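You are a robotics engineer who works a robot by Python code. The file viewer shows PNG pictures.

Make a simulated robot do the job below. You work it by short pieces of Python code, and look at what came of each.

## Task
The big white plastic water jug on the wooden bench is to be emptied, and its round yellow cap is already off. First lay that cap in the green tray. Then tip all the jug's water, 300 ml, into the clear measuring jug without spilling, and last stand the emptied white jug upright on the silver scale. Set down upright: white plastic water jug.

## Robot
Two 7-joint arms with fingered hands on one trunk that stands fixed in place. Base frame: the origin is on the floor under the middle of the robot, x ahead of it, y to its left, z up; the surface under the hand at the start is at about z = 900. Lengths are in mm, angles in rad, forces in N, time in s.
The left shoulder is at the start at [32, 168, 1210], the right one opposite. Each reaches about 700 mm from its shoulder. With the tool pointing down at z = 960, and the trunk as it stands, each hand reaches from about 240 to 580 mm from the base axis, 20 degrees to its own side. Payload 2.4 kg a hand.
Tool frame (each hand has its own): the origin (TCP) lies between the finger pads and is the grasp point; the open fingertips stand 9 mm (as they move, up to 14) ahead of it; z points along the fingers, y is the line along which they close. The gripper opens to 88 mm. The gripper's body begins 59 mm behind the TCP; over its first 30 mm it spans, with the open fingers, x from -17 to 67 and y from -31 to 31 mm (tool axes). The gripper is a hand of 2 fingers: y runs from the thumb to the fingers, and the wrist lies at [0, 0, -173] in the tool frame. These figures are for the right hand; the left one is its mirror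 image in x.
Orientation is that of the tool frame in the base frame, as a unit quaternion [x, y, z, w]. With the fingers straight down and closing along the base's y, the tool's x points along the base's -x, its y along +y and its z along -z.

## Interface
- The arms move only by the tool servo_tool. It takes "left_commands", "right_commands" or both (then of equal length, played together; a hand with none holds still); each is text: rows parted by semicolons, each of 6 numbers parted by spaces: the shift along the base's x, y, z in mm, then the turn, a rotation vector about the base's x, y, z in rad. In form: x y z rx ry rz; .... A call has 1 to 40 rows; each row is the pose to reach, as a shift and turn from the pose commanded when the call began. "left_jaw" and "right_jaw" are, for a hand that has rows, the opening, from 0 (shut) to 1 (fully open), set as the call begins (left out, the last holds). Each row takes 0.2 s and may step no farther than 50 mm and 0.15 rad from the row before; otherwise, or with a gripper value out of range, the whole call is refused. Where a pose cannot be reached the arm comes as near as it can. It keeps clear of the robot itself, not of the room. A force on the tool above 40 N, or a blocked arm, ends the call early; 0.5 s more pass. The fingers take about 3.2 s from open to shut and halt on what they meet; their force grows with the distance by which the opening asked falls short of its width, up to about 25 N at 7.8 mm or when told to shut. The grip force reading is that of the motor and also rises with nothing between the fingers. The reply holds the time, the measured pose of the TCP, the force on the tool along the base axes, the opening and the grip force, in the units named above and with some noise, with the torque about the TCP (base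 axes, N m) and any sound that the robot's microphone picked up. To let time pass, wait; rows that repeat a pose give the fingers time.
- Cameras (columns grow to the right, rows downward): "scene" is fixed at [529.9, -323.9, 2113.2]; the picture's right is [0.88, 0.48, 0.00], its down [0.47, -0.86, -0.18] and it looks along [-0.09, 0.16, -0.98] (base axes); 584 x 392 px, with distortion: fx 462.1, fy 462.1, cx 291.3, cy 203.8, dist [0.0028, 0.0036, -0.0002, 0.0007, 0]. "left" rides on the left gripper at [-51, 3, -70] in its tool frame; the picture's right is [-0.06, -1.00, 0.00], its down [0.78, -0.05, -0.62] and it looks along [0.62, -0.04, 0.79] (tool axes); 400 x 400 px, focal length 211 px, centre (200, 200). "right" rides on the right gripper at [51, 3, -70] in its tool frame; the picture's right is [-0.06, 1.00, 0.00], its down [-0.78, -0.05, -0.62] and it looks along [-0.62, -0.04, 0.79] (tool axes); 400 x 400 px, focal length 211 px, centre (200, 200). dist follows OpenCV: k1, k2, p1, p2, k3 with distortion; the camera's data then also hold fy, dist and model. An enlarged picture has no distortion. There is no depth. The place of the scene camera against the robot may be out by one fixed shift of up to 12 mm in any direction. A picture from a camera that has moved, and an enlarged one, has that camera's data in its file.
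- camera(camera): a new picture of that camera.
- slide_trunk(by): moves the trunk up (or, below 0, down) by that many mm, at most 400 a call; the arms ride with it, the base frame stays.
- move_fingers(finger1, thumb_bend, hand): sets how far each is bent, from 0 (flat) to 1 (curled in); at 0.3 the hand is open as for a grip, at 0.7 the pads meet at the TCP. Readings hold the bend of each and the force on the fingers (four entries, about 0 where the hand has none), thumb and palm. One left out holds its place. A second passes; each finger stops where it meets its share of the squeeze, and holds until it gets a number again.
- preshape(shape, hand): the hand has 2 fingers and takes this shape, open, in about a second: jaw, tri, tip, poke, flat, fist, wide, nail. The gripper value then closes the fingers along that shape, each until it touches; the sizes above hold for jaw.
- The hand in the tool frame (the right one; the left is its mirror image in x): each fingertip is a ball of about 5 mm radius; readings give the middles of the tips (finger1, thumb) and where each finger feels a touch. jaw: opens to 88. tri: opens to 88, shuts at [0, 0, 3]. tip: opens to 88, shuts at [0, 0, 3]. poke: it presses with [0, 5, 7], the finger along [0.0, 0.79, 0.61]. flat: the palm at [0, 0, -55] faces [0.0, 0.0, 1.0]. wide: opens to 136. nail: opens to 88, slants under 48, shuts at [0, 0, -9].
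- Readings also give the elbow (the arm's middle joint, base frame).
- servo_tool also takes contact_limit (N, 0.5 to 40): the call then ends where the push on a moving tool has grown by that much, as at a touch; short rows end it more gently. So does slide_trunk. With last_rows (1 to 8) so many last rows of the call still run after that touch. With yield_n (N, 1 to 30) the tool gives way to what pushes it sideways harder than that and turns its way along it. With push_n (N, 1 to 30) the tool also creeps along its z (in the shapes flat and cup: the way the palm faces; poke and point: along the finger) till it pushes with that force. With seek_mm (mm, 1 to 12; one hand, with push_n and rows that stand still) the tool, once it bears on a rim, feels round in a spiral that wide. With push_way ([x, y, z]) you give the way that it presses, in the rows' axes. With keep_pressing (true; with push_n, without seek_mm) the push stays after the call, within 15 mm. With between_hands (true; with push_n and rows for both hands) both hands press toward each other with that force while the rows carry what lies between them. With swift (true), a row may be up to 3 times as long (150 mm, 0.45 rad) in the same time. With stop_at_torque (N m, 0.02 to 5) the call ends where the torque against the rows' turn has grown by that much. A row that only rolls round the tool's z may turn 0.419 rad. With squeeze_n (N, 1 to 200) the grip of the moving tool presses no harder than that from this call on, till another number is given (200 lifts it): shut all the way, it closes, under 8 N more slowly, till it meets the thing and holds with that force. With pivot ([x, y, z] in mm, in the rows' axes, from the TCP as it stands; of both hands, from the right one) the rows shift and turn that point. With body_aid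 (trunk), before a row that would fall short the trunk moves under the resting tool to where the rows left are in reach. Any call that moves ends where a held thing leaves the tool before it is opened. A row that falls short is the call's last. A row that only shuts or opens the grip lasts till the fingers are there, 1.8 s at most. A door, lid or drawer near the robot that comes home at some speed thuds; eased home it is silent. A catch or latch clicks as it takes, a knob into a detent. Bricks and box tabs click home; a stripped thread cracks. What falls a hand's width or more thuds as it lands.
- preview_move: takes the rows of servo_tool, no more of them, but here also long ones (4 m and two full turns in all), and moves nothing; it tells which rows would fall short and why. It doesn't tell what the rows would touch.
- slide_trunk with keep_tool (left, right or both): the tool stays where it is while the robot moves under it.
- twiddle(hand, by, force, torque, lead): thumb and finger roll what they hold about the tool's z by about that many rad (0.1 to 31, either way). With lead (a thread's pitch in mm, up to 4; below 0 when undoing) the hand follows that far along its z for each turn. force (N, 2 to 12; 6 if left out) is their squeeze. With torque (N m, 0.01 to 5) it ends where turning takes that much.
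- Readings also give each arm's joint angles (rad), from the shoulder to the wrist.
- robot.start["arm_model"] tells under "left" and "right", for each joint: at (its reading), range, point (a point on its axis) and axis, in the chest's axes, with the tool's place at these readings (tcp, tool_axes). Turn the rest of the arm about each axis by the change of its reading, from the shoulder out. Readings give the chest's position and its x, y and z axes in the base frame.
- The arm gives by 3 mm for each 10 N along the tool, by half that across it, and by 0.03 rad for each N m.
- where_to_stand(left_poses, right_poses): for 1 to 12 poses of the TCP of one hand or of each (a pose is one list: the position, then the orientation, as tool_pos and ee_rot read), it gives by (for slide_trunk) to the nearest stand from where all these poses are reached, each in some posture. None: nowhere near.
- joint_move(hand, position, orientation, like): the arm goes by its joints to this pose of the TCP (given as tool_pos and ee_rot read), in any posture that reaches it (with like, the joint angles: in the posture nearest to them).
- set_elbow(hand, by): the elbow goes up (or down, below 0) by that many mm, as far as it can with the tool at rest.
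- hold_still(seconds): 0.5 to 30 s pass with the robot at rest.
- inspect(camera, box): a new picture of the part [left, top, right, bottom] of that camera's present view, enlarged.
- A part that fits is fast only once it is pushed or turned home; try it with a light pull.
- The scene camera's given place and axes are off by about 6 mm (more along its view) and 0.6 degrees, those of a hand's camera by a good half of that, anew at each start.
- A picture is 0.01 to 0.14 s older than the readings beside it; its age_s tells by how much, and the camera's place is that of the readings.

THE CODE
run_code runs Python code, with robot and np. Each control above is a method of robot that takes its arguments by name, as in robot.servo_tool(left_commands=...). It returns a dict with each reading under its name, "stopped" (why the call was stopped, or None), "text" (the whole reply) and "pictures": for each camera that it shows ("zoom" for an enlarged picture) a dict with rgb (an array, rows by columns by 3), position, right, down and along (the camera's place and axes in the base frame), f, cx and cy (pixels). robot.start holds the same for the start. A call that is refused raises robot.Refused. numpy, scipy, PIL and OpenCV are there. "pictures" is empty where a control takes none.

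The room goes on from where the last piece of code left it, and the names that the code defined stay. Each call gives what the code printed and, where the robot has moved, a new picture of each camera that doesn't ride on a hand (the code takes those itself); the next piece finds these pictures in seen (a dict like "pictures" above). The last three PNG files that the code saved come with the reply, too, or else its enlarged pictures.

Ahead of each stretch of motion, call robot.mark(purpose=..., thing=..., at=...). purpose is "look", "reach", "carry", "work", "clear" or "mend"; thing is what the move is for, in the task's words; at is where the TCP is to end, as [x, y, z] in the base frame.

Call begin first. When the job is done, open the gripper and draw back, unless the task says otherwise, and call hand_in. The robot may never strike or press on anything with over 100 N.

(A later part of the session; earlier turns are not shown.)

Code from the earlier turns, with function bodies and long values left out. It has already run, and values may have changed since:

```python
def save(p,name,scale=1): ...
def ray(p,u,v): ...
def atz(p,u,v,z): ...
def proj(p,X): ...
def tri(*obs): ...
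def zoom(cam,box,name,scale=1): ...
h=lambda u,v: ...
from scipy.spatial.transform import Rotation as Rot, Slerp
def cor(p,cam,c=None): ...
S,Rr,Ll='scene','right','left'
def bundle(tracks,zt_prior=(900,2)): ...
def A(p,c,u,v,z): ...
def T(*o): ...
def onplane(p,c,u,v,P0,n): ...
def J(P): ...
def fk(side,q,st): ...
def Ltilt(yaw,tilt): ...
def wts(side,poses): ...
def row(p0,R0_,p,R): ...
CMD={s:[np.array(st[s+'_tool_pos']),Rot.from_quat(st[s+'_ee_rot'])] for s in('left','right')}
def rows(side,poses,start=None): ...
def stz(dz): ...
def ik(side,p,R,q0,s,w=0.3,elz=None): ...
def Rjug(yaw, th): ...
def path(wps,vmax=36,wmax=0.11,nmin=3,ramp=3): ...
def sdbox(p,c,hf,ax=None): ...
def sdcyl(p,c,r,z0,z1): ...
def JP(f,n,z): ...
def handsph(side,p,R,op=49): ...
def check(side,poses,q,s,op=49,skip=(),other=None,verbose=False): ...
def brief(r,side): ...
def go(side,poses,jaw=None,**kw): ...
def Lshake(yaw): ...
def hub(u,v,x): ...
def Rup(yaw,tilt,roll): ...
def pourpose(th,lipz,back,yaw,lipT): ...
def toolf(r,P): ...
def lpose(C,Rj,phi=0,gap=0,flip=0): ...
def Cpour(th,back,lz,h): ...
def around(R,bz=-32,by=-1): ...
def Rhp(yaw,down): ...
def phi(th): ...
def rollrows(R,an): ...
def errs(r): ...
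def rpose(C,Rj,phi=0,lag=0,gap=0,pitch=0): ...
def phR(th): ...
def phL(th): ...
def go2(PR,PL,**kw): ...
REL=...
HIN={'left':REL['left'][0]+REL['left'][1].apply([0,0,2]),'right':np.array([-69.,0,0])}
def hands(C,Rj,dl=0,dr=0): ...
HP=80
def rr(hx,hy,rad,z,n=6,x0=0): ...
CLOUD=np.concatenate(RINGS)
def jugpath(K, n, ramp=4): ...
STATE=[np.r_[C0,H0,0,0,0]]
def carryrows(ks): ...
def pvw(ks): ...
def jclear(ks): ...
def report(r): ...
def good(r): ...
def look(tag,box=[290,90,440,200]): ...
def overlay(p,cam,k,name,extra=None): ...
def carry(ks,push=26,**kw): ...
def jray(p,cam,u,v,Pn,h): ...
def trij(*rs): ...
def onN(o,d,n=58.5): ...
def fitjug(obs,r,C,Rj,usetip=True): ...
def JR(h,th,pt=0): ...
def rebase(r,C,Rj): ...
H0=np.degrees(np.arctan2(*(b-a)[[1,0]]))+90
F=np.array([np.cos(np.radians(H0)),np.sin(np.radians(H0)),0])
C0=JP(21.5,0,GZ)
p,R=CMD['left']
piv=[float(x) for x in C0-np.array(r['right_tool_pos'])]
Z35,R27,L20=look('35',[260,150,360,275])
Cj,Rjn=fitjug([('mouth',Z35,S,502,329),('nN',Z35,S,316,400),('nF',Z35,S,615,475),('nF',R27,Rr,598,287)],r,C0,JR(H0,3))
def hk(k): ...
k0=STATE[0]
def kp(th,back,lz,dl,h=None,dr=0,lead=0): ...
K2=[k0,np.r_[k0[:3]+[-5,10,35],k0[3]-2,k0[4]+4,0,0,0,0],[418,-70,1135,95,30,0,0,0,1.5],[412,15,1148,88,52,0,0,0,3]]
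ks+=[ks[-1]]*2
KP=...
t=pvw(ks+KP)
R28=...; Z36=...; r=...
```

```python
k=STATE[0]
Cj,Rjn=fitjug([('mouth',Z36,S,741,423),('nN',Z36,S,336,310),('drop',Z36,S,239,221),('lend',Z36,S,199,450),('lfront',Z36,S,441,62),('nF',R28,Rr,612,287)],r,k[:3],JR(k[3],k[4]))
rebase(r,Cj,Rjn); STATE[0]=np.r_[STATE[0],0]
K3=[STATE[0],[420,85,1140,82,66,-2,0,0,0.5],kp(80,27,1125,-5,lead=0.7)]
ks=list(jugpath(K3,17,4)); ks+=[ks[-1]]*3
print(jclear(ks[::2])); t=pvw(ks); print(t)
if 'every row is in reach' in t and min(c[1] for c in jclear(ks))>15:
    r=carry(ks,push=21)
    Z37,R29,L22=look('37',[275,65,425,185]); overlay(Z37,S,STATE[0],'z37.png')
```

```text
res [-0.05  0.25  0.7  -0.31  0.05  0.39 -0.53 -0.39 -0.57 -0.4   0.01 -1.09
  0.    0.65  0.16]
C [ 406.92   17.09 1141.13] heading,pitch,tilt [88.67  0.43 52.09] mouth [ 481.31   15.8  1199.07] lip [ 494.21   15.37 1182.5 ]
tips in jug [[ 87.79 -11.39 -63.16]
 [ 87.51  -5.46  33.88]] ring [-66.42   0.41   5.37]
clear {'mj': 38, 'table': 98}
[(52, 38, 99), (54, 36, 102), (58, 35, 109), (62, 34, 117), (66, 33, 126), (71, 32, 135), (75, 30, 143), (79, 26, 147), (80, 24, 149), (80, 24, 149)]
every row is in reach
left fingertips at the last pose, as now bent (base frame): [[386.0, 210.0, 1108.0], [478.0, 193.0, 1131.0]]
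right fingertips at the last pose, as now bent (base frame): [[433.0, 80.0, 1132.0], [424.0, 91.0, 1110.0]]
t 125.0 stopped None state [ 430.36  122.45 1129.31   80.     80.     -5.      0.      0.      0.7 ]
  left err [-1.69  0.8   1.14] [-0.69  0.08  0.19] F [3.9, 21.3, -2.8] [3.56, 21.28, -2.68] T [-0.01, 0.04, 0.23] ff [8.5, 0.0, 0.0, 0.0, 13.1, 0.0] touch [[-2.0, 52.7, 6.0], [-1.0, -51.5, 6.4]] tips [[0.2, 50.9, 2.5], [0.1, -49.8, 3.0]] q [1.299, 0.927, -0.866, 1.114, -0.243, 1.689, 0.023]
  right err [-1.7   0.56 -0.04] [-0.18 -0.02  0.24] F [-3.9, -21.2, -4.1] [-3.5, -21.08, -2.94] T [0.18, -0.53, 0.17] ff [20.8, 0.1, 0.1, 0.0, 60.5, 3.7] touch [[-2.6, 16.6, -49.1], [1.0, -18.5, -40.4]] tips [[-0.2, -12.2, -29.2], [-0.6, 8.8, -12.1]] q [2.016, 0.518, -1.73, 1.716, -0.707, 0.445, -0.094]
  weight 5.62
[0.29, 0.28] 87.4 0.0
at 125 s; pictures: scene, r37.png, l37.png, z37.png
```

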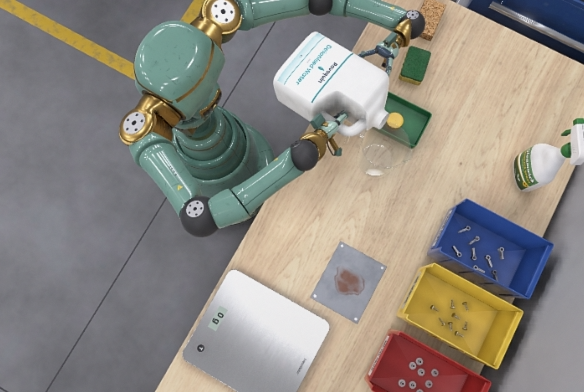

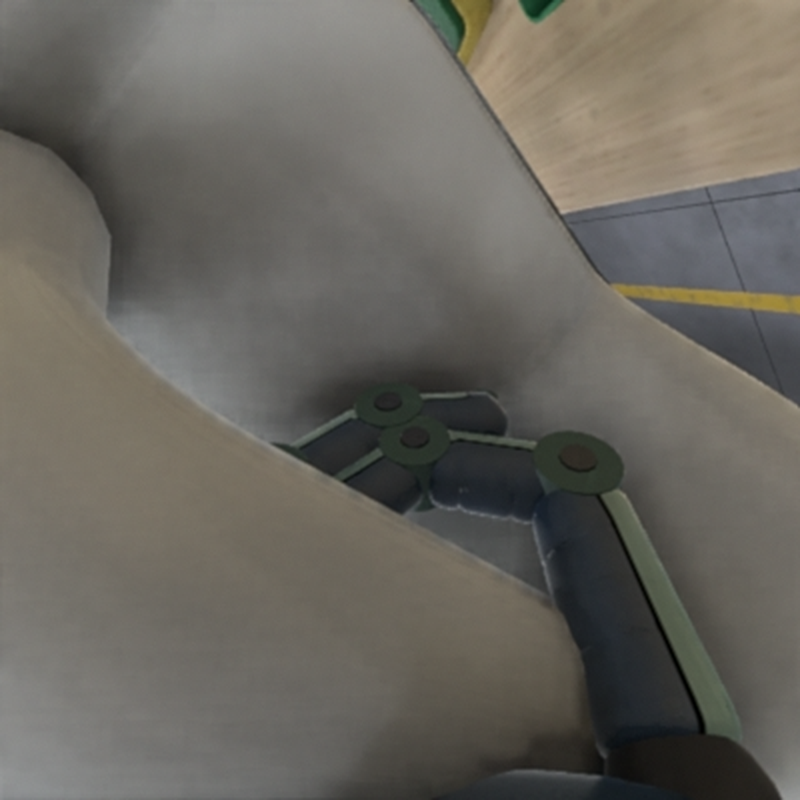

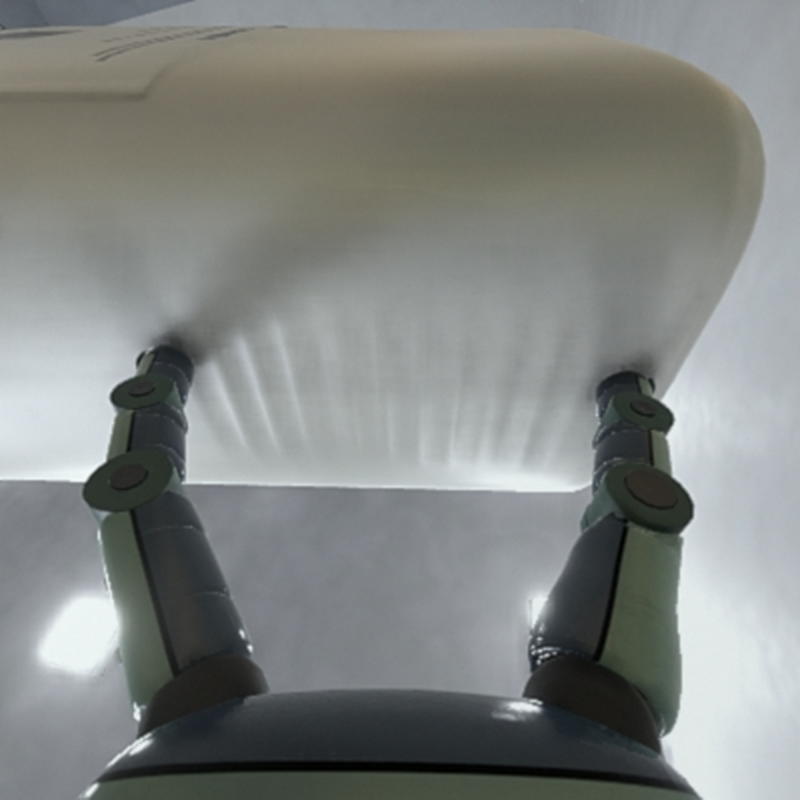

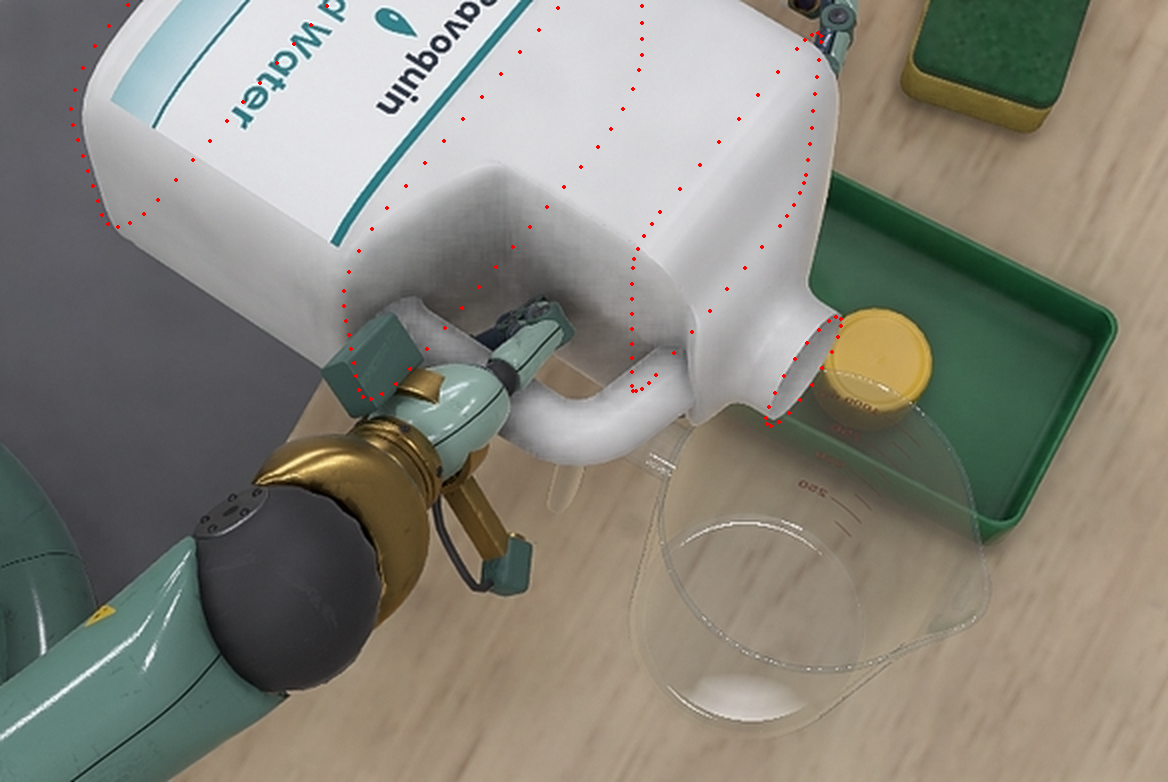

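```python
KP=[STATE[0],kp(90,23,1105,-7,lead=0.3),kp(100,21,1092,-9,lead=-0.5),kp(108,20,1084,-11,lead=-1)]
ks=list(jugpath(KP,27,3)); ks+=[ks[-1]]*4
print(jclear(ks[::3])); t=pvw(ks); print(t)
if 'every row is in reach' in t:
    robot.mark(purpose='work',thing='white plastic water jug',at=[float(x) for x in hk(kp(150,21,1068,-22))['right'][0]])
    r=carry(ks,push=21)
    Z38,R30,L23=look('38',[290,70,430,185]); overlay(Z38,S,STATE[0],'z38.png')
```

```text
[(80, 24, 150), (83, 22, 154), (86, 21, 160), (90, 20, 167), (93, 18, 165), (97, 17, 165), (100, 17, 164), (104, 17, 165), (107, 18, 165), (108, 18, 165), (108, 18, 165)]
every row is in reach
left fingertips at the last pose, as now bent (base frame): [[398.0, 209.0, 1144.0], [494.0, 190.0, 1120.0]]
right fingertips at the last pose, as now bent (base frame): [[454.0, 77.0, 1132.0], [436.0, 89.0, 1116.0]]
t 131.7 stopped None state [ 450.37  118.92 1133.11   80.    108.    -11.      0.      0.     -1.  ]
  left err [-0.06  0.92  2.52] [-0.75 -0.05 -0.46] F [1.4, 21.4, -3.4] [2.55, 21.45, -2.04] T [0.13, 0.15, 0.16] ff [8.9, 0.0, 0.0, 0.0, 12.1, 0.0] touch [[-2.5, 54.0, 6.5], [-2.1, -52.5, 5.7]] tips [[0.2, 50.9, 2.5], [0.4, -50.8, 3.3]] q [1.325, 0.925, -0.934, 1.1, -0.131, 1.585, 0.473]
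  right err [ 0.03  2.03 -1.12] [-0.18  0.07  0.17] F [-2.0, -21.3, -3.0] [-2.79, -21.63, -3.18] T [0.42, -0.28, -0.08] ff [14.7, 0.1, 0.1, 0.1, 21.1, 3.5] touch [[-2.0, 16.5, -47.4], [-0.7, -7.8, -11.0]] tips [[-0.2, -12.2, -29.2], [-0.6, 8.8, -12.1]] q [1.892, 0.469, -1.614, 1.497, -0.461, 0.696, 0.021]
  weight 5.220000000000001
[0.3, 0.3] 86.7 0.0
at 132 s; pictures: scene, r38.png, l38.png, z38.png
```

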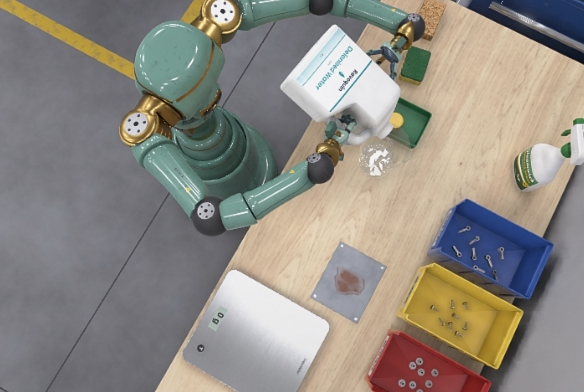

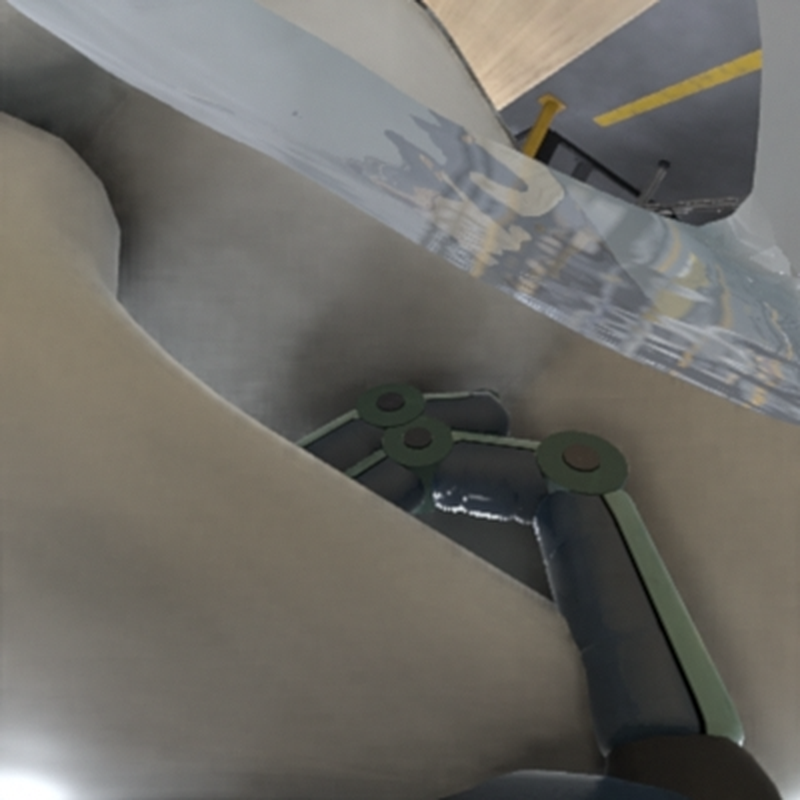

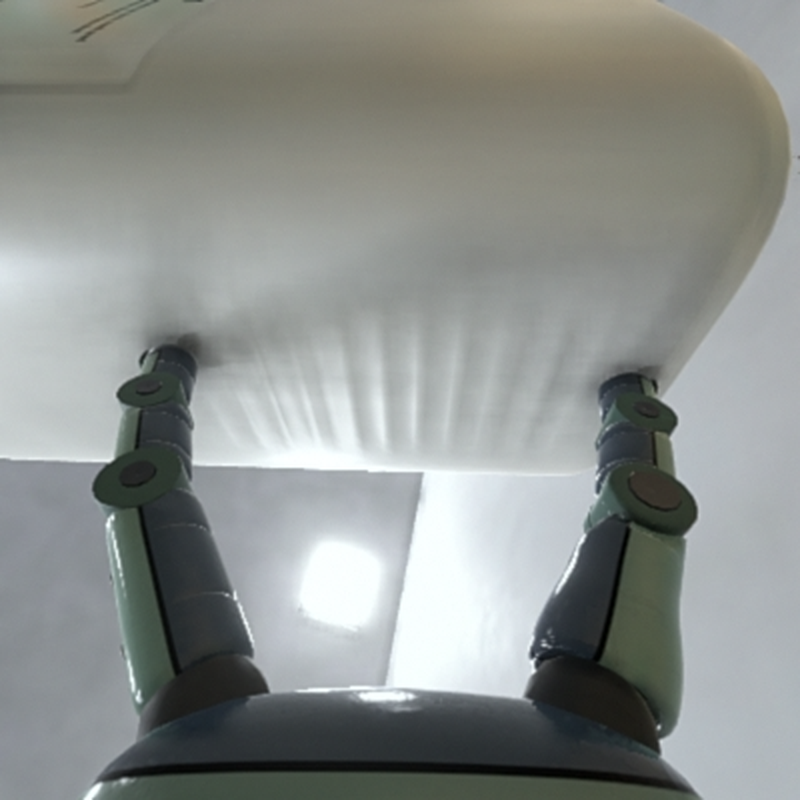

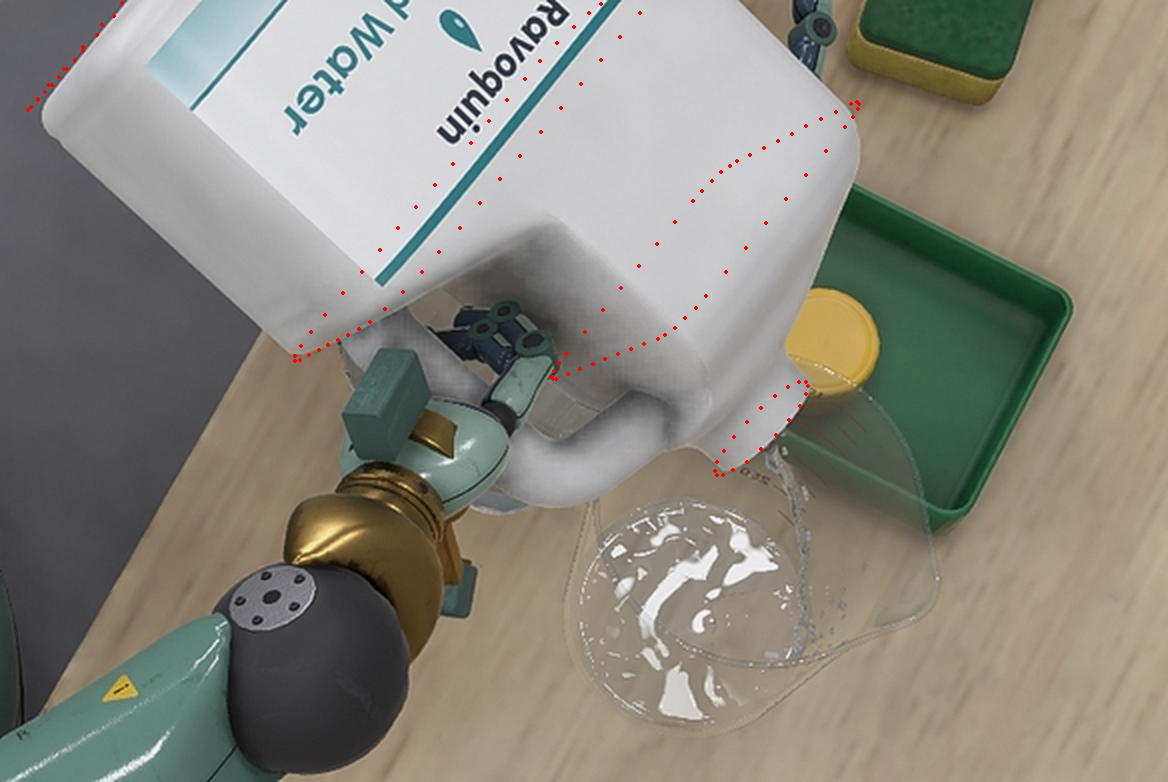

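```python
KP=[STATE[0],kp(120,22,1076,-14,lead=-2),kp(132,22,1072,-17,lead=-2.5)]
ks=list(jugpath(KP,36,2)); ks+=[ks[-1]]*4
t=pvw(ks[::4]); print(t[:60])
if 'every row is in reach' in t:
    r=carry(ks,push=21)
    Z39,R31,L24=look('39',[300,80,440,195])
```

```text
every row is in reach
left fingertips at the last pose, as n
t 145.1 stopped None state [ 475.16  114.55 1150.71   80.    132.    -17.      0.      0.     -2.5 ]
  left err [3.11 0.1  4.7 ] [-0.89 -0.03  0.41] F [3.9, 19.7, 0.5] [2.67, 20.36, -0.81] T [0.06, 0.09, 0.1] ff [9.2, 0.0, 0.0, 0.0, 11.5, 0.1] touch [[-3.1, 52.7, 6.7], [-1.5, -53.3, 6.0]] tips [[-0.2, 49.3, 4.8], [0.2, -50.0, 3.5]] q [1.396, 0.941, -0.998, 1.124, -0.082, 1.386, 0.888]
  right err [1.34 1.92 0.6 ] [-0.12  0.27  0.26] F [-3.5, -20.2, -2.5] [-2.67, -20.62, -2.5] T [0.32, -0.19, 0.03] ff [10.7, 0.1, 0.0, 0.0, 29.1, 5.0] touch [[-2.6, 17.3, -47.5], [0.2, -8.3, -14.1]] tips [[0.2, -12.8, -28.9], [0.0, 8.6, -10.6]] q [1.845, 0.382, -1.56, 1.239, -0.276, 0.92, 0.197]
  weight 3.31
[0.3, 0.25] 88.1 0.1
at 146 s; pictures: scene, z39.png, r39.png, l39.png
```

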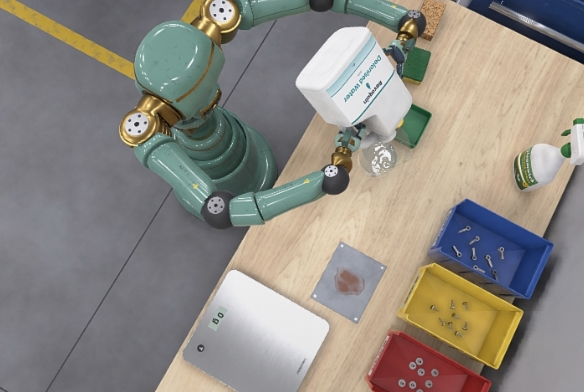

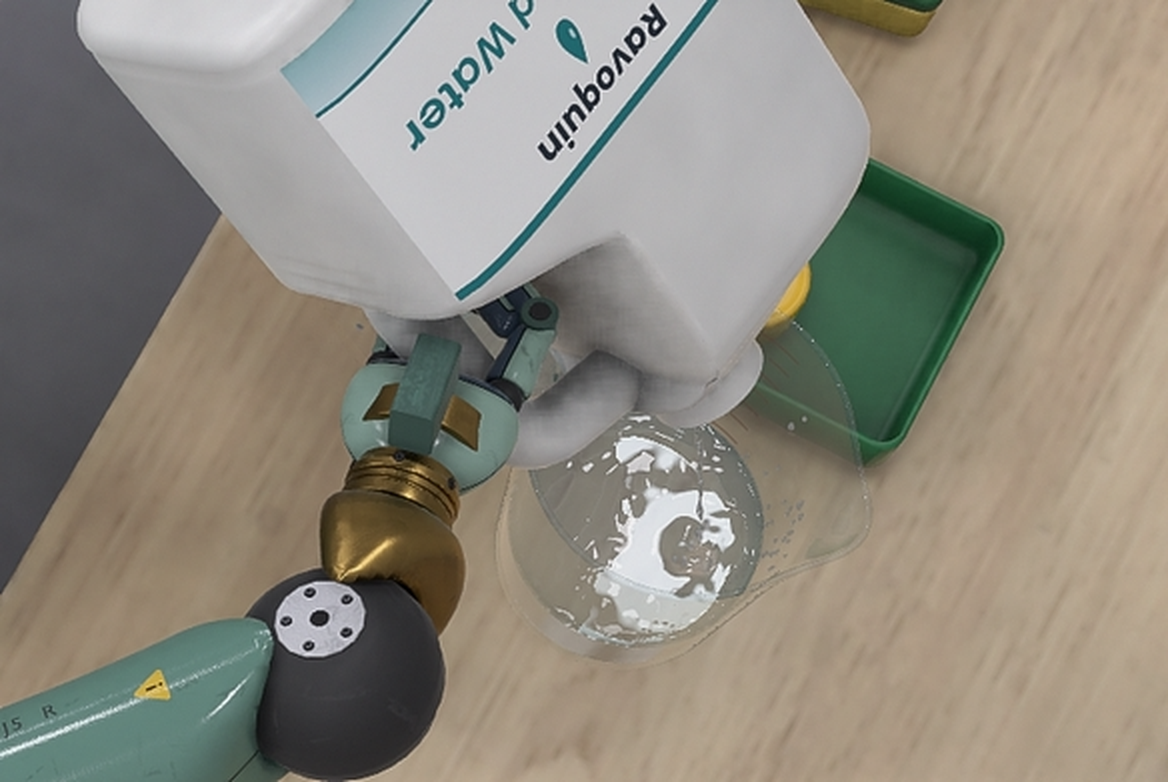

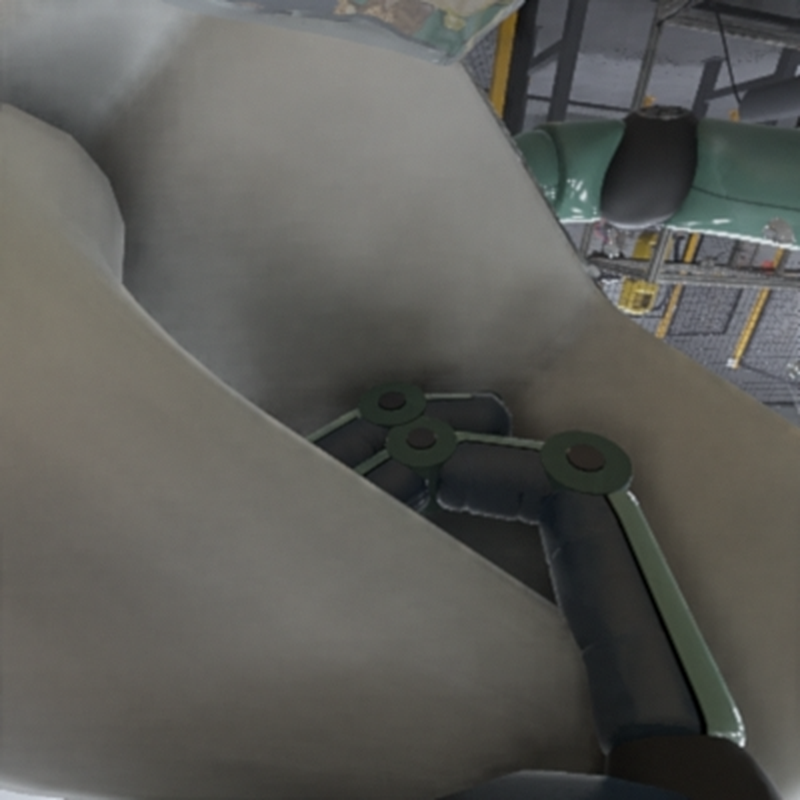

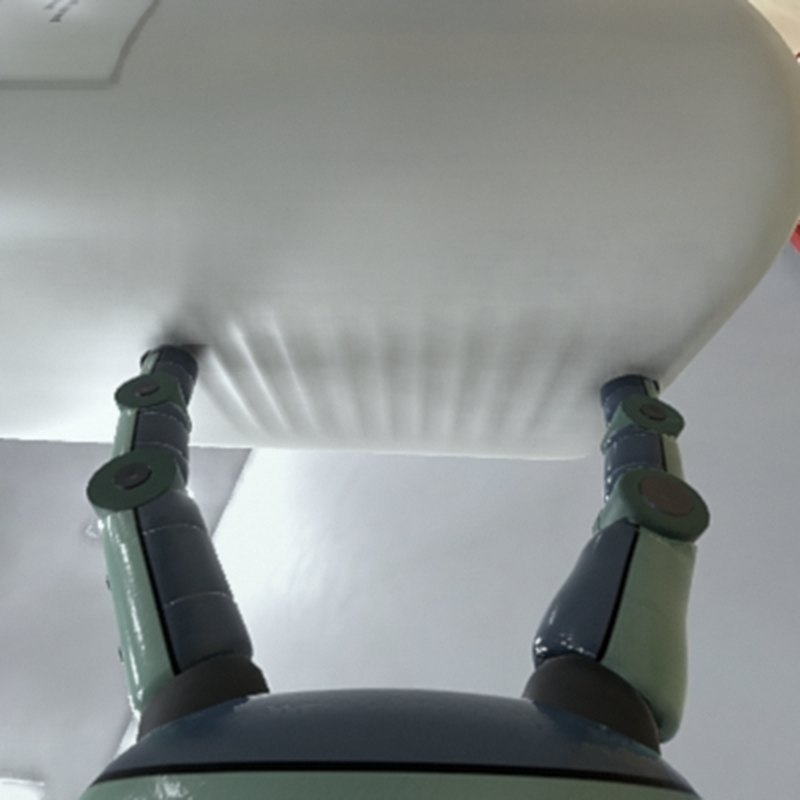

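```python
k=STATE[0]
Cj,Rjn=fitjug([('nN',Z39,S,622,230),('drop',Z39,S,571,40),('lend',Z39,S,459,297),('nF',R31,Rr,610,302)],r,k[:3],JR(k[3],k[4]))
KP=[STATE[0],kp(146,23,1069,-20,lead=-3),kp(160,25,1068,-22,lead=-3)]
ks=list(jugpath(KP,28,3)); ks+=[ks[-1]]*12
t=pvw(ks[::4]); print(t[:200])
if 'every row is in reach' in t and np.linalg.norm(Cj-k[:3])<10:
    r=carry(ks,push=21)
    Z40,R32,L25=look('40',[310,65,450,195])
```

```text
res [ 0.88  0.34 -0.24  0.06 -0.36 -0.39  0.45  0.15 -0.49  0.99  0.16]
C [ 475.97  115.04 1152.82] heading,pitch,tilt [ 81.75  -2.   133.89] mouth [ 543.56  107.55 1087.49] lip [ 529.23  110.16 1072.37]
tips in jug [[ 89.98 -10.69 -59.64]
 [ 86.51  -0.65  39.1 ]] ring [-65.06   0.4    3.7 ]
clear {'mj': 24, 'table': 171}
every row is in reach
left fingertips at the last pose, as now bent (base frame): [[499.0, 189.0, 1224.0], [539.0, 183.0, 1133.0]]
right fingertips at the last pose, as now bent (base frame): [[515.0,
t 158.6 stopped None state [ 515.05  107.52 1163.8    80.    160.    -22.      0.      0.     -3.  ]
  left err [5.09 0.57 1.65] [-1.16 -0.27  0.93] F [1.5, 22.0, 1.1] [2.94, 21.18, 0.92] T [0.09, 0.13, 0.01] ff [10.1, 0.1, 0.0, 0.1, 11.5, 0.0] touch [[-2.9, 52.4, 7.0], [-3.1, -54.0, 5.3]] tips [[-0.2, 49.3, 4.8], [0.2, -50.0, 3.5]] q [1.571, 0.883, -1.143, 1.019, -0.152, 1.237, 1.403]
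  right err [ 3.51  1.51 -0.74] [-0.05  0.25  0.12] F [-1.1, -21.3, -3.8] [-3.06, -21.09, -3.72] T [0.12, -0.16, -0.26] ff [9.5, 0.0, 0.0, 0.1, 20.9, 5.4] touch [[-2.2, 16.8, -49.5], [-0.5, -6.6, -11.0]] tips [[0.4, -10.9, -29.4], [0.0, 9.9, -11.2]] q [1.796, 0.213, -1.52, 0.81, -0.093, 1.199, 0.478]
  weight 2.8000000000000003
[0.3, 0.3] 87.3 0.0
at 159 s; pictures: scene, z40.png, r40.png, l40.png
```

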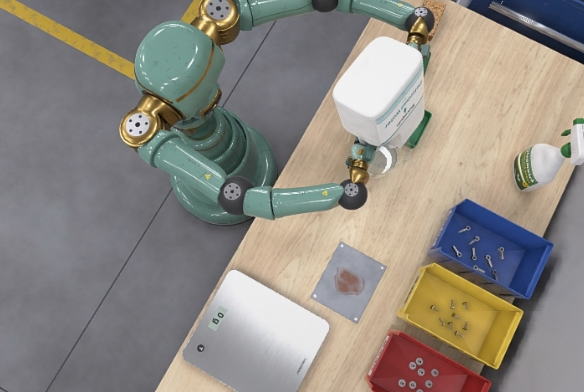

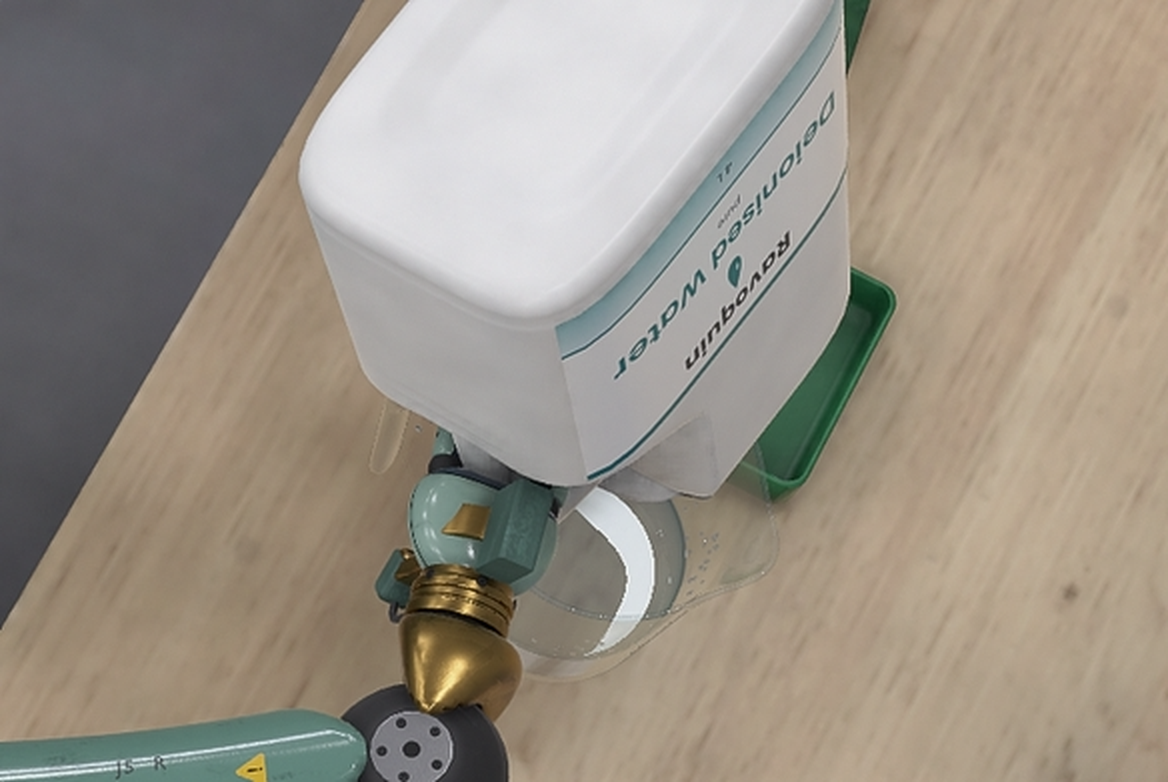

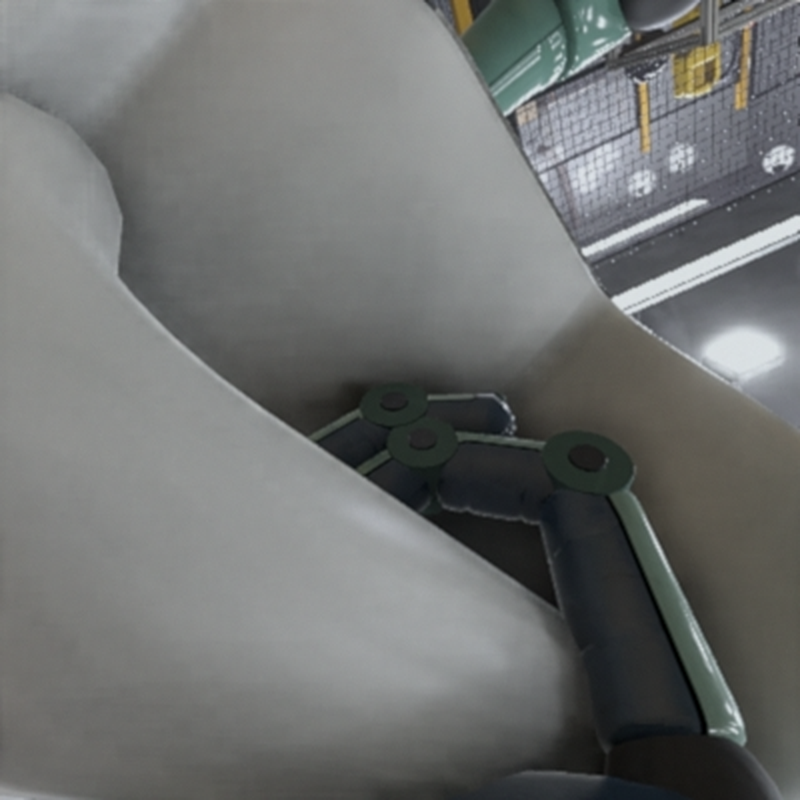

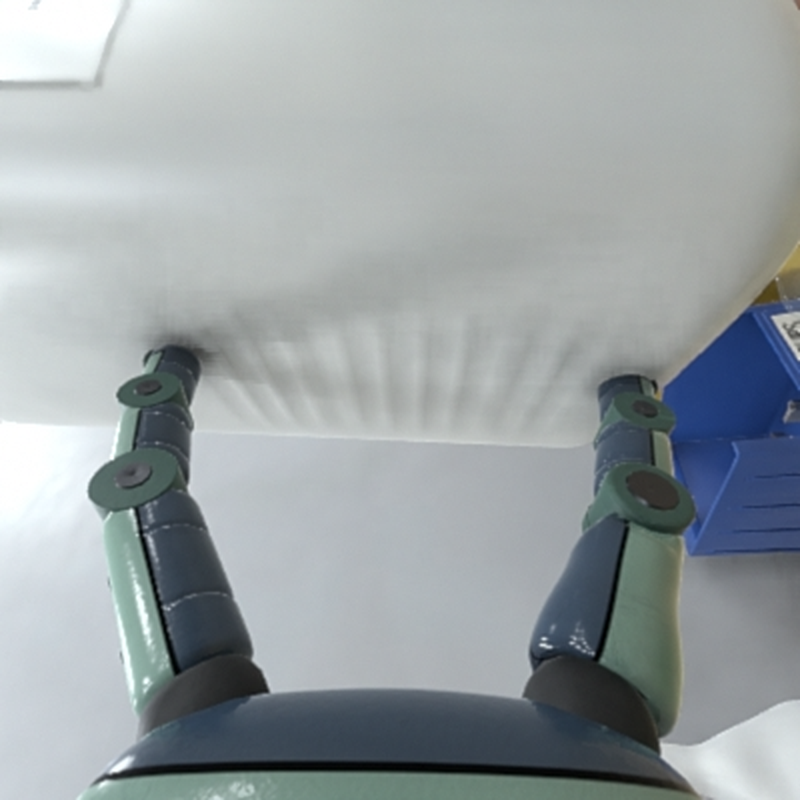

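```python
print('speck',A(Z39,S,358,326,900),A(Z40,S,417,427,900))
KP=[STATE[0],kp(169,30,1068,-23,lead=-3)]
ks=list(jugpath(KP,8,2)); ks+=[ks[-1]]*20
t=pvw(ks[:9]); print(t[:200])
if 'every row is in reach' in t:
    r=carry(ks,push=21)
    Z41,R33,L26=look('41',[330,110,420,190])
```

```text
speck [415.61 134.13 900.  ] [464.23 134.29 900.  ]
every row is in reach
left fingertips at the last pose, as now bent (base frame): [[521.0, 185.0, 1227.0], [546.0, 181.0, 1132.0]]
right fingertips at the last pose, as now bent (base frame): [[522.0,
t 164.7 stopped None state [ 525.04  105.75 1164.57   80.    169.    -23.      0.      0.     -3.  ]
  left err [5.49 1.07 0.96] [-0.73  0.08  0.96] F [2.9, 20.8, 1.3] [3.46, 21.05, 0.53] T [0.18, 0.18, 0.04] ff [9.0, 0.0, 0.1, 0.1, 11.7, 0.0] touch [[-3.0, 52.7, 6.7], [-2.4, -53.7, 6.3]] tips [[0.3, 48.7, 2.9], [0.2, -50.0, 3.5]] q [1.641, 0.848, -1.206, 0.949, -0.195, 1.239, 1.576]
  right err [ 4.98  1.08 -0.41] [0.03 0.47 0.16] F [-0.8, -21.0, -4.4] [-3.71, -20.96, -3.28] T [0.07, -0.15, -0.3] ff [9.2, 0.0, 0.0, 0.0, 19.4, 5.8] touch [[-2.3, 17.4, -49.3], [-0.5, -7.1, -11.5]] tips [[0.4, -10.9, -29.4], [0.0, 9.9, -11.2]] q [1.777, 0.154, -1.508, 0.67, -0.042, 1.276, 0.588]
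  weight 2.75
[0.3, 0.29] 87.3 0.0
at 165 s; pictures: scene, z41.png, r41.png, l41.png
```

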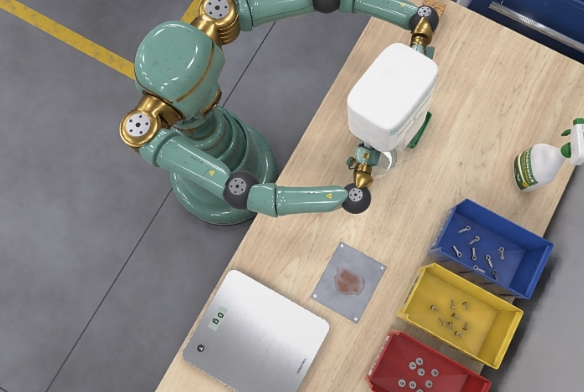

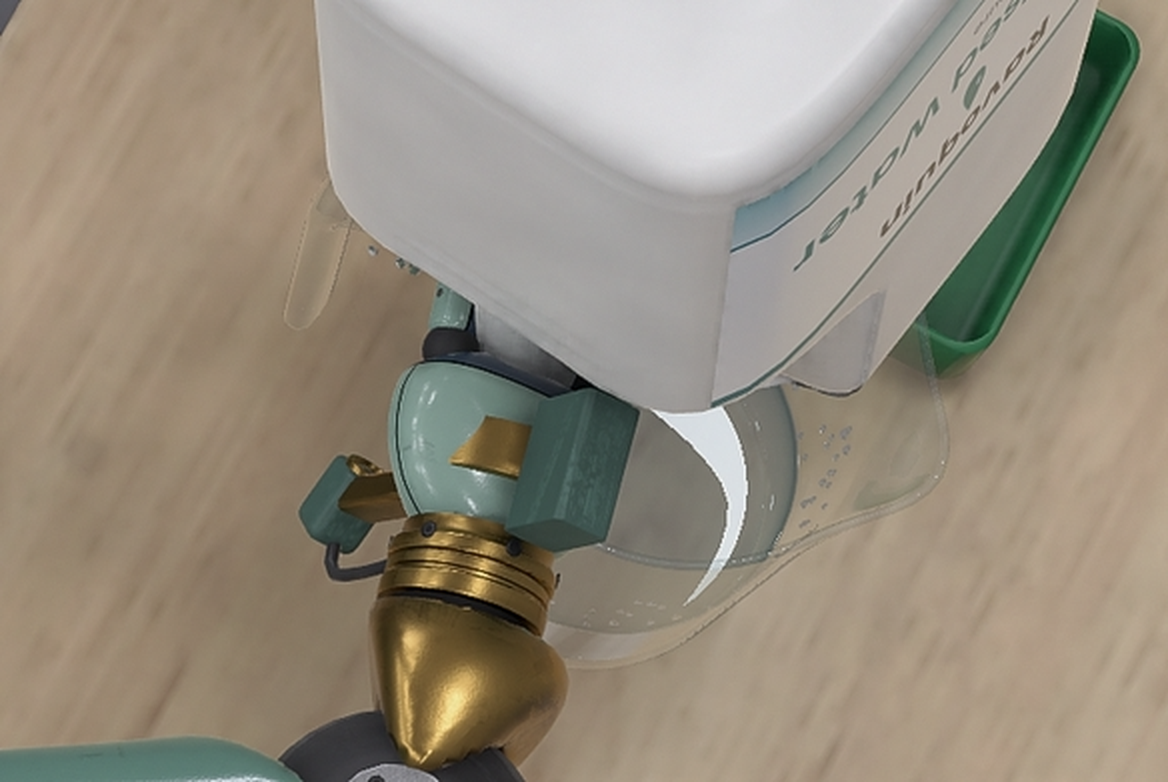

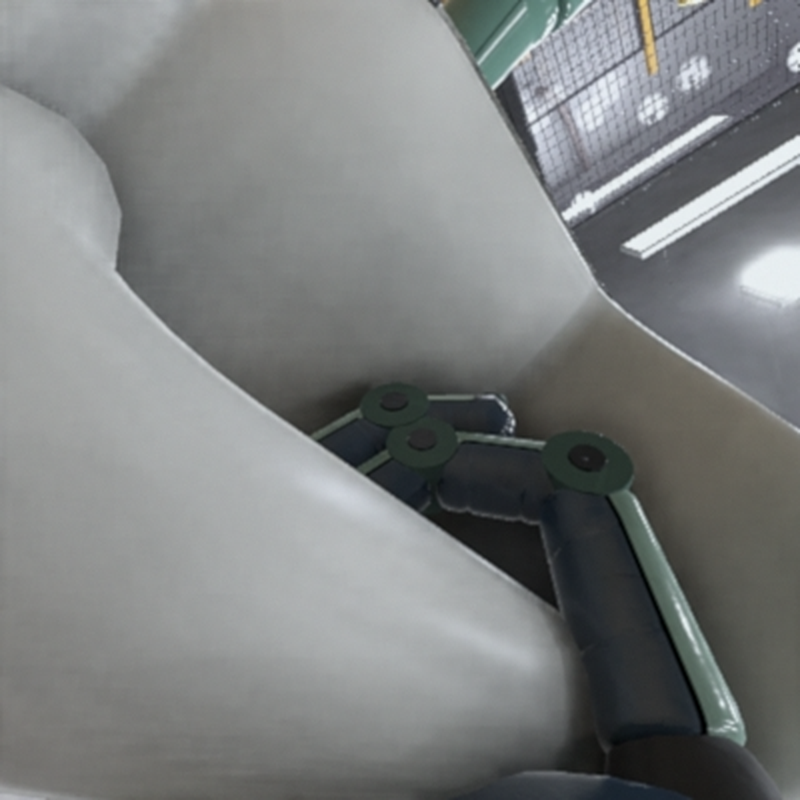

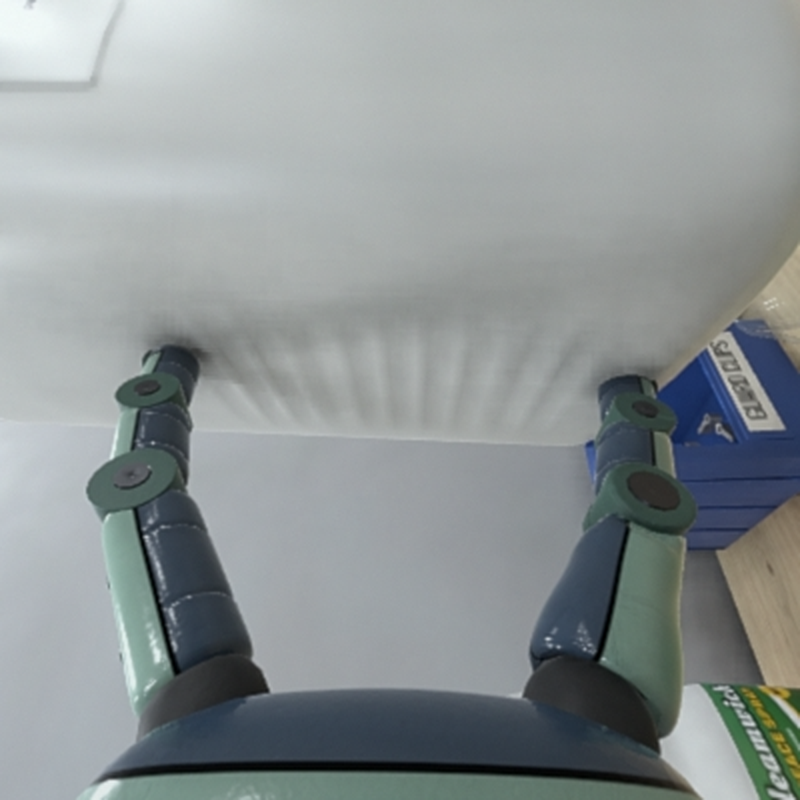

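```python
KR=[STATE[0],kp(140,27,1076,-19,lead=-3),kp(110,27,1092,-13,lead=-2),kp(85,30,1126,-8,lead=-2),[416,80,1146,82,62,-4,0,0,-2]]
ka=list(jugpath(KR,28,4))
KR2=[KR[-1],[412,0,1146,89,42,-1,-3,0,-2],[425,-110,1125,105,15,0,-23,0,-2],[440,-195,1105,122,0,0,-50,0,-2]]
kb=list(jugpath(KR2,34,5)); kb+=[kb[-1]]*2
print(jclear(ka[::3]+kb[::3])); t=pvw(ka[::3]+kb[::2]); print(t[:200])
for s in('left','right'): print(check(s,[hk(k)[s] for k in ka[::3]+kb[::3]],r[s+'_joint angles'],r,op=52 if s=='left' else 15,skip=('jug',)))
if 'every row is in reach' in t:
    robot.mark(purpose='carry',thing='white plastic water jug',at=[532.,-526.,1085.])
    r=carry(ka,push=20)
    if good(r): r=carry(kb,push=18)
    Z42,R34,L27=look('42',[245,160,365,285])
```

```text
[(168, 20, 167), (160, 20, 168), (147, 24, 172), (133, 31, 178), (120, 32, 179), (107, 28, 176), (93, 31, 178), (80, 35, 159), (67, 37, 132), (62, 39, 122), (62, 39, 121), (58, 36, 113), (51, 34, 99), (44, 37, 88), (37, 50, 80), (30, 67, 70), (23, 87, 62), (16, 103, 55), (11, 121, 51), (6, 142, 47), (2, 162, 44), (0, 170, 43)]
every row is in reach
left fingertips at the last pose, as now bent (base frame): [[407.0, -123.0, 1043.0], [403.0, -129.0, 1141.0]]
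right fingertips at the last pose, as now bent (base frame): [[482.
{'mj': (34.6, 16, 8), 'table': (49.3, 21, 13), 'scale': (247.6, 21, 0), 'bins': (249.2, 0, 1), 'sponges': (114.0, 6, 8), 'traywall': (118.3, 6, 8)}
[ 1.01  0.33 -0.9   2.15 -2.61  0.78  0.45]
{'mj': (59.7, 7, 0), 'table': (168.5, 21, 17), 'scale': (153.1, 21, 18), 'bins': (216.4, 0, 12), 'sponges': (276.8, 6, 0), 'traywall': (197.4, 6, 0)}
[ 1.36  1.23 -1.1   1.65 -0.54  0.55 -2.02]
t 170.8 stopped None state [ 416.   80. 1146.   82.   62.   -4.    0.    0.   -2.]
  left err [-0.63  0.46  2.45] [-0.63  0.33  0.16] F [2.9, 18.1, -2.7] None T [-0.12, 0.12, 0.3] ff [5.6, 0.0, 0.0, 0.1, 12.7, 0.1] touch [[-2.0, 52.7, 7.4], [-0.9, -50.7, 6.7]] tips [[0.3, 48.7, 2.9], [0.2, -50.0, 3.5]] q [1.204, 0.911, -0.703, 1.353, -0.353, 1.504, -0.166]
  right err [-0.96  0.28  0.6 ] [ 0.06  0.53 -0.39] F [-2.8, -17.1, -0.8] None T [0.3, -0.22, 0.07] ff [10.7, 0.0, 0.0, 0.0, 17.9, 4.8] touch [[-2.9, 17.0, -48.8], [0.1, -6.8, -11.3]] tips [[0.4, -10.9, -29.4], [0.0, 9.9, -11.2]] q [2.053, 0.691, -1.684, 1.881, -0.977, 0.429, -0.15]
[0.3, 0.28] 87.9 0.1
t 178.5 stopped None state [ 440. -195. 1105.  122.   -0.    0.  -50.    0.   -2.]
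  left err [ 6.48 -0.13  1.76] [-0.04  0.21 -0.41] F [-8.0, 17.5, 0.1] [-8.18, 19.25, 0.02] T [-0.48, -0.01, -0.02] ff [5.4, 0.1, 0.0, 0.0, 13.9, 0.0] touch [[-0.4, 51.2, 6.1], [0.7, -52.1, 5.7]] tips [[-0.1, 49.3, 2.9], [0.2, -50.0, 3.5]] q [1.103, 0.398, -0.977, 2.143, -2.627, 0.716, 0.564]
  right err [-0.59 -1.7   0.46] [0.84 0.2  0.71] F [8.0, -17.1, -2.7] [8.12, -19.32, -2.76] T [0.11, -0.32, 1.02] ff [15.1, 0.0, 0.0, 0.0, 0.0, 14.0] touch [[-2.3, 17.5, -50.1], None] tips [[0.1, -13.4, -29.0], [-0.6, 5.6, -8.6]] q [1.29, 1.223, -1.005, 1.651, -0.585, 0.571, -1.984]
  weight 2.7399999999999998
[0.28, 0.3] 87.9 0.0
at 178 s; pictures: scene, z42.png, r42.png, l42.png
```

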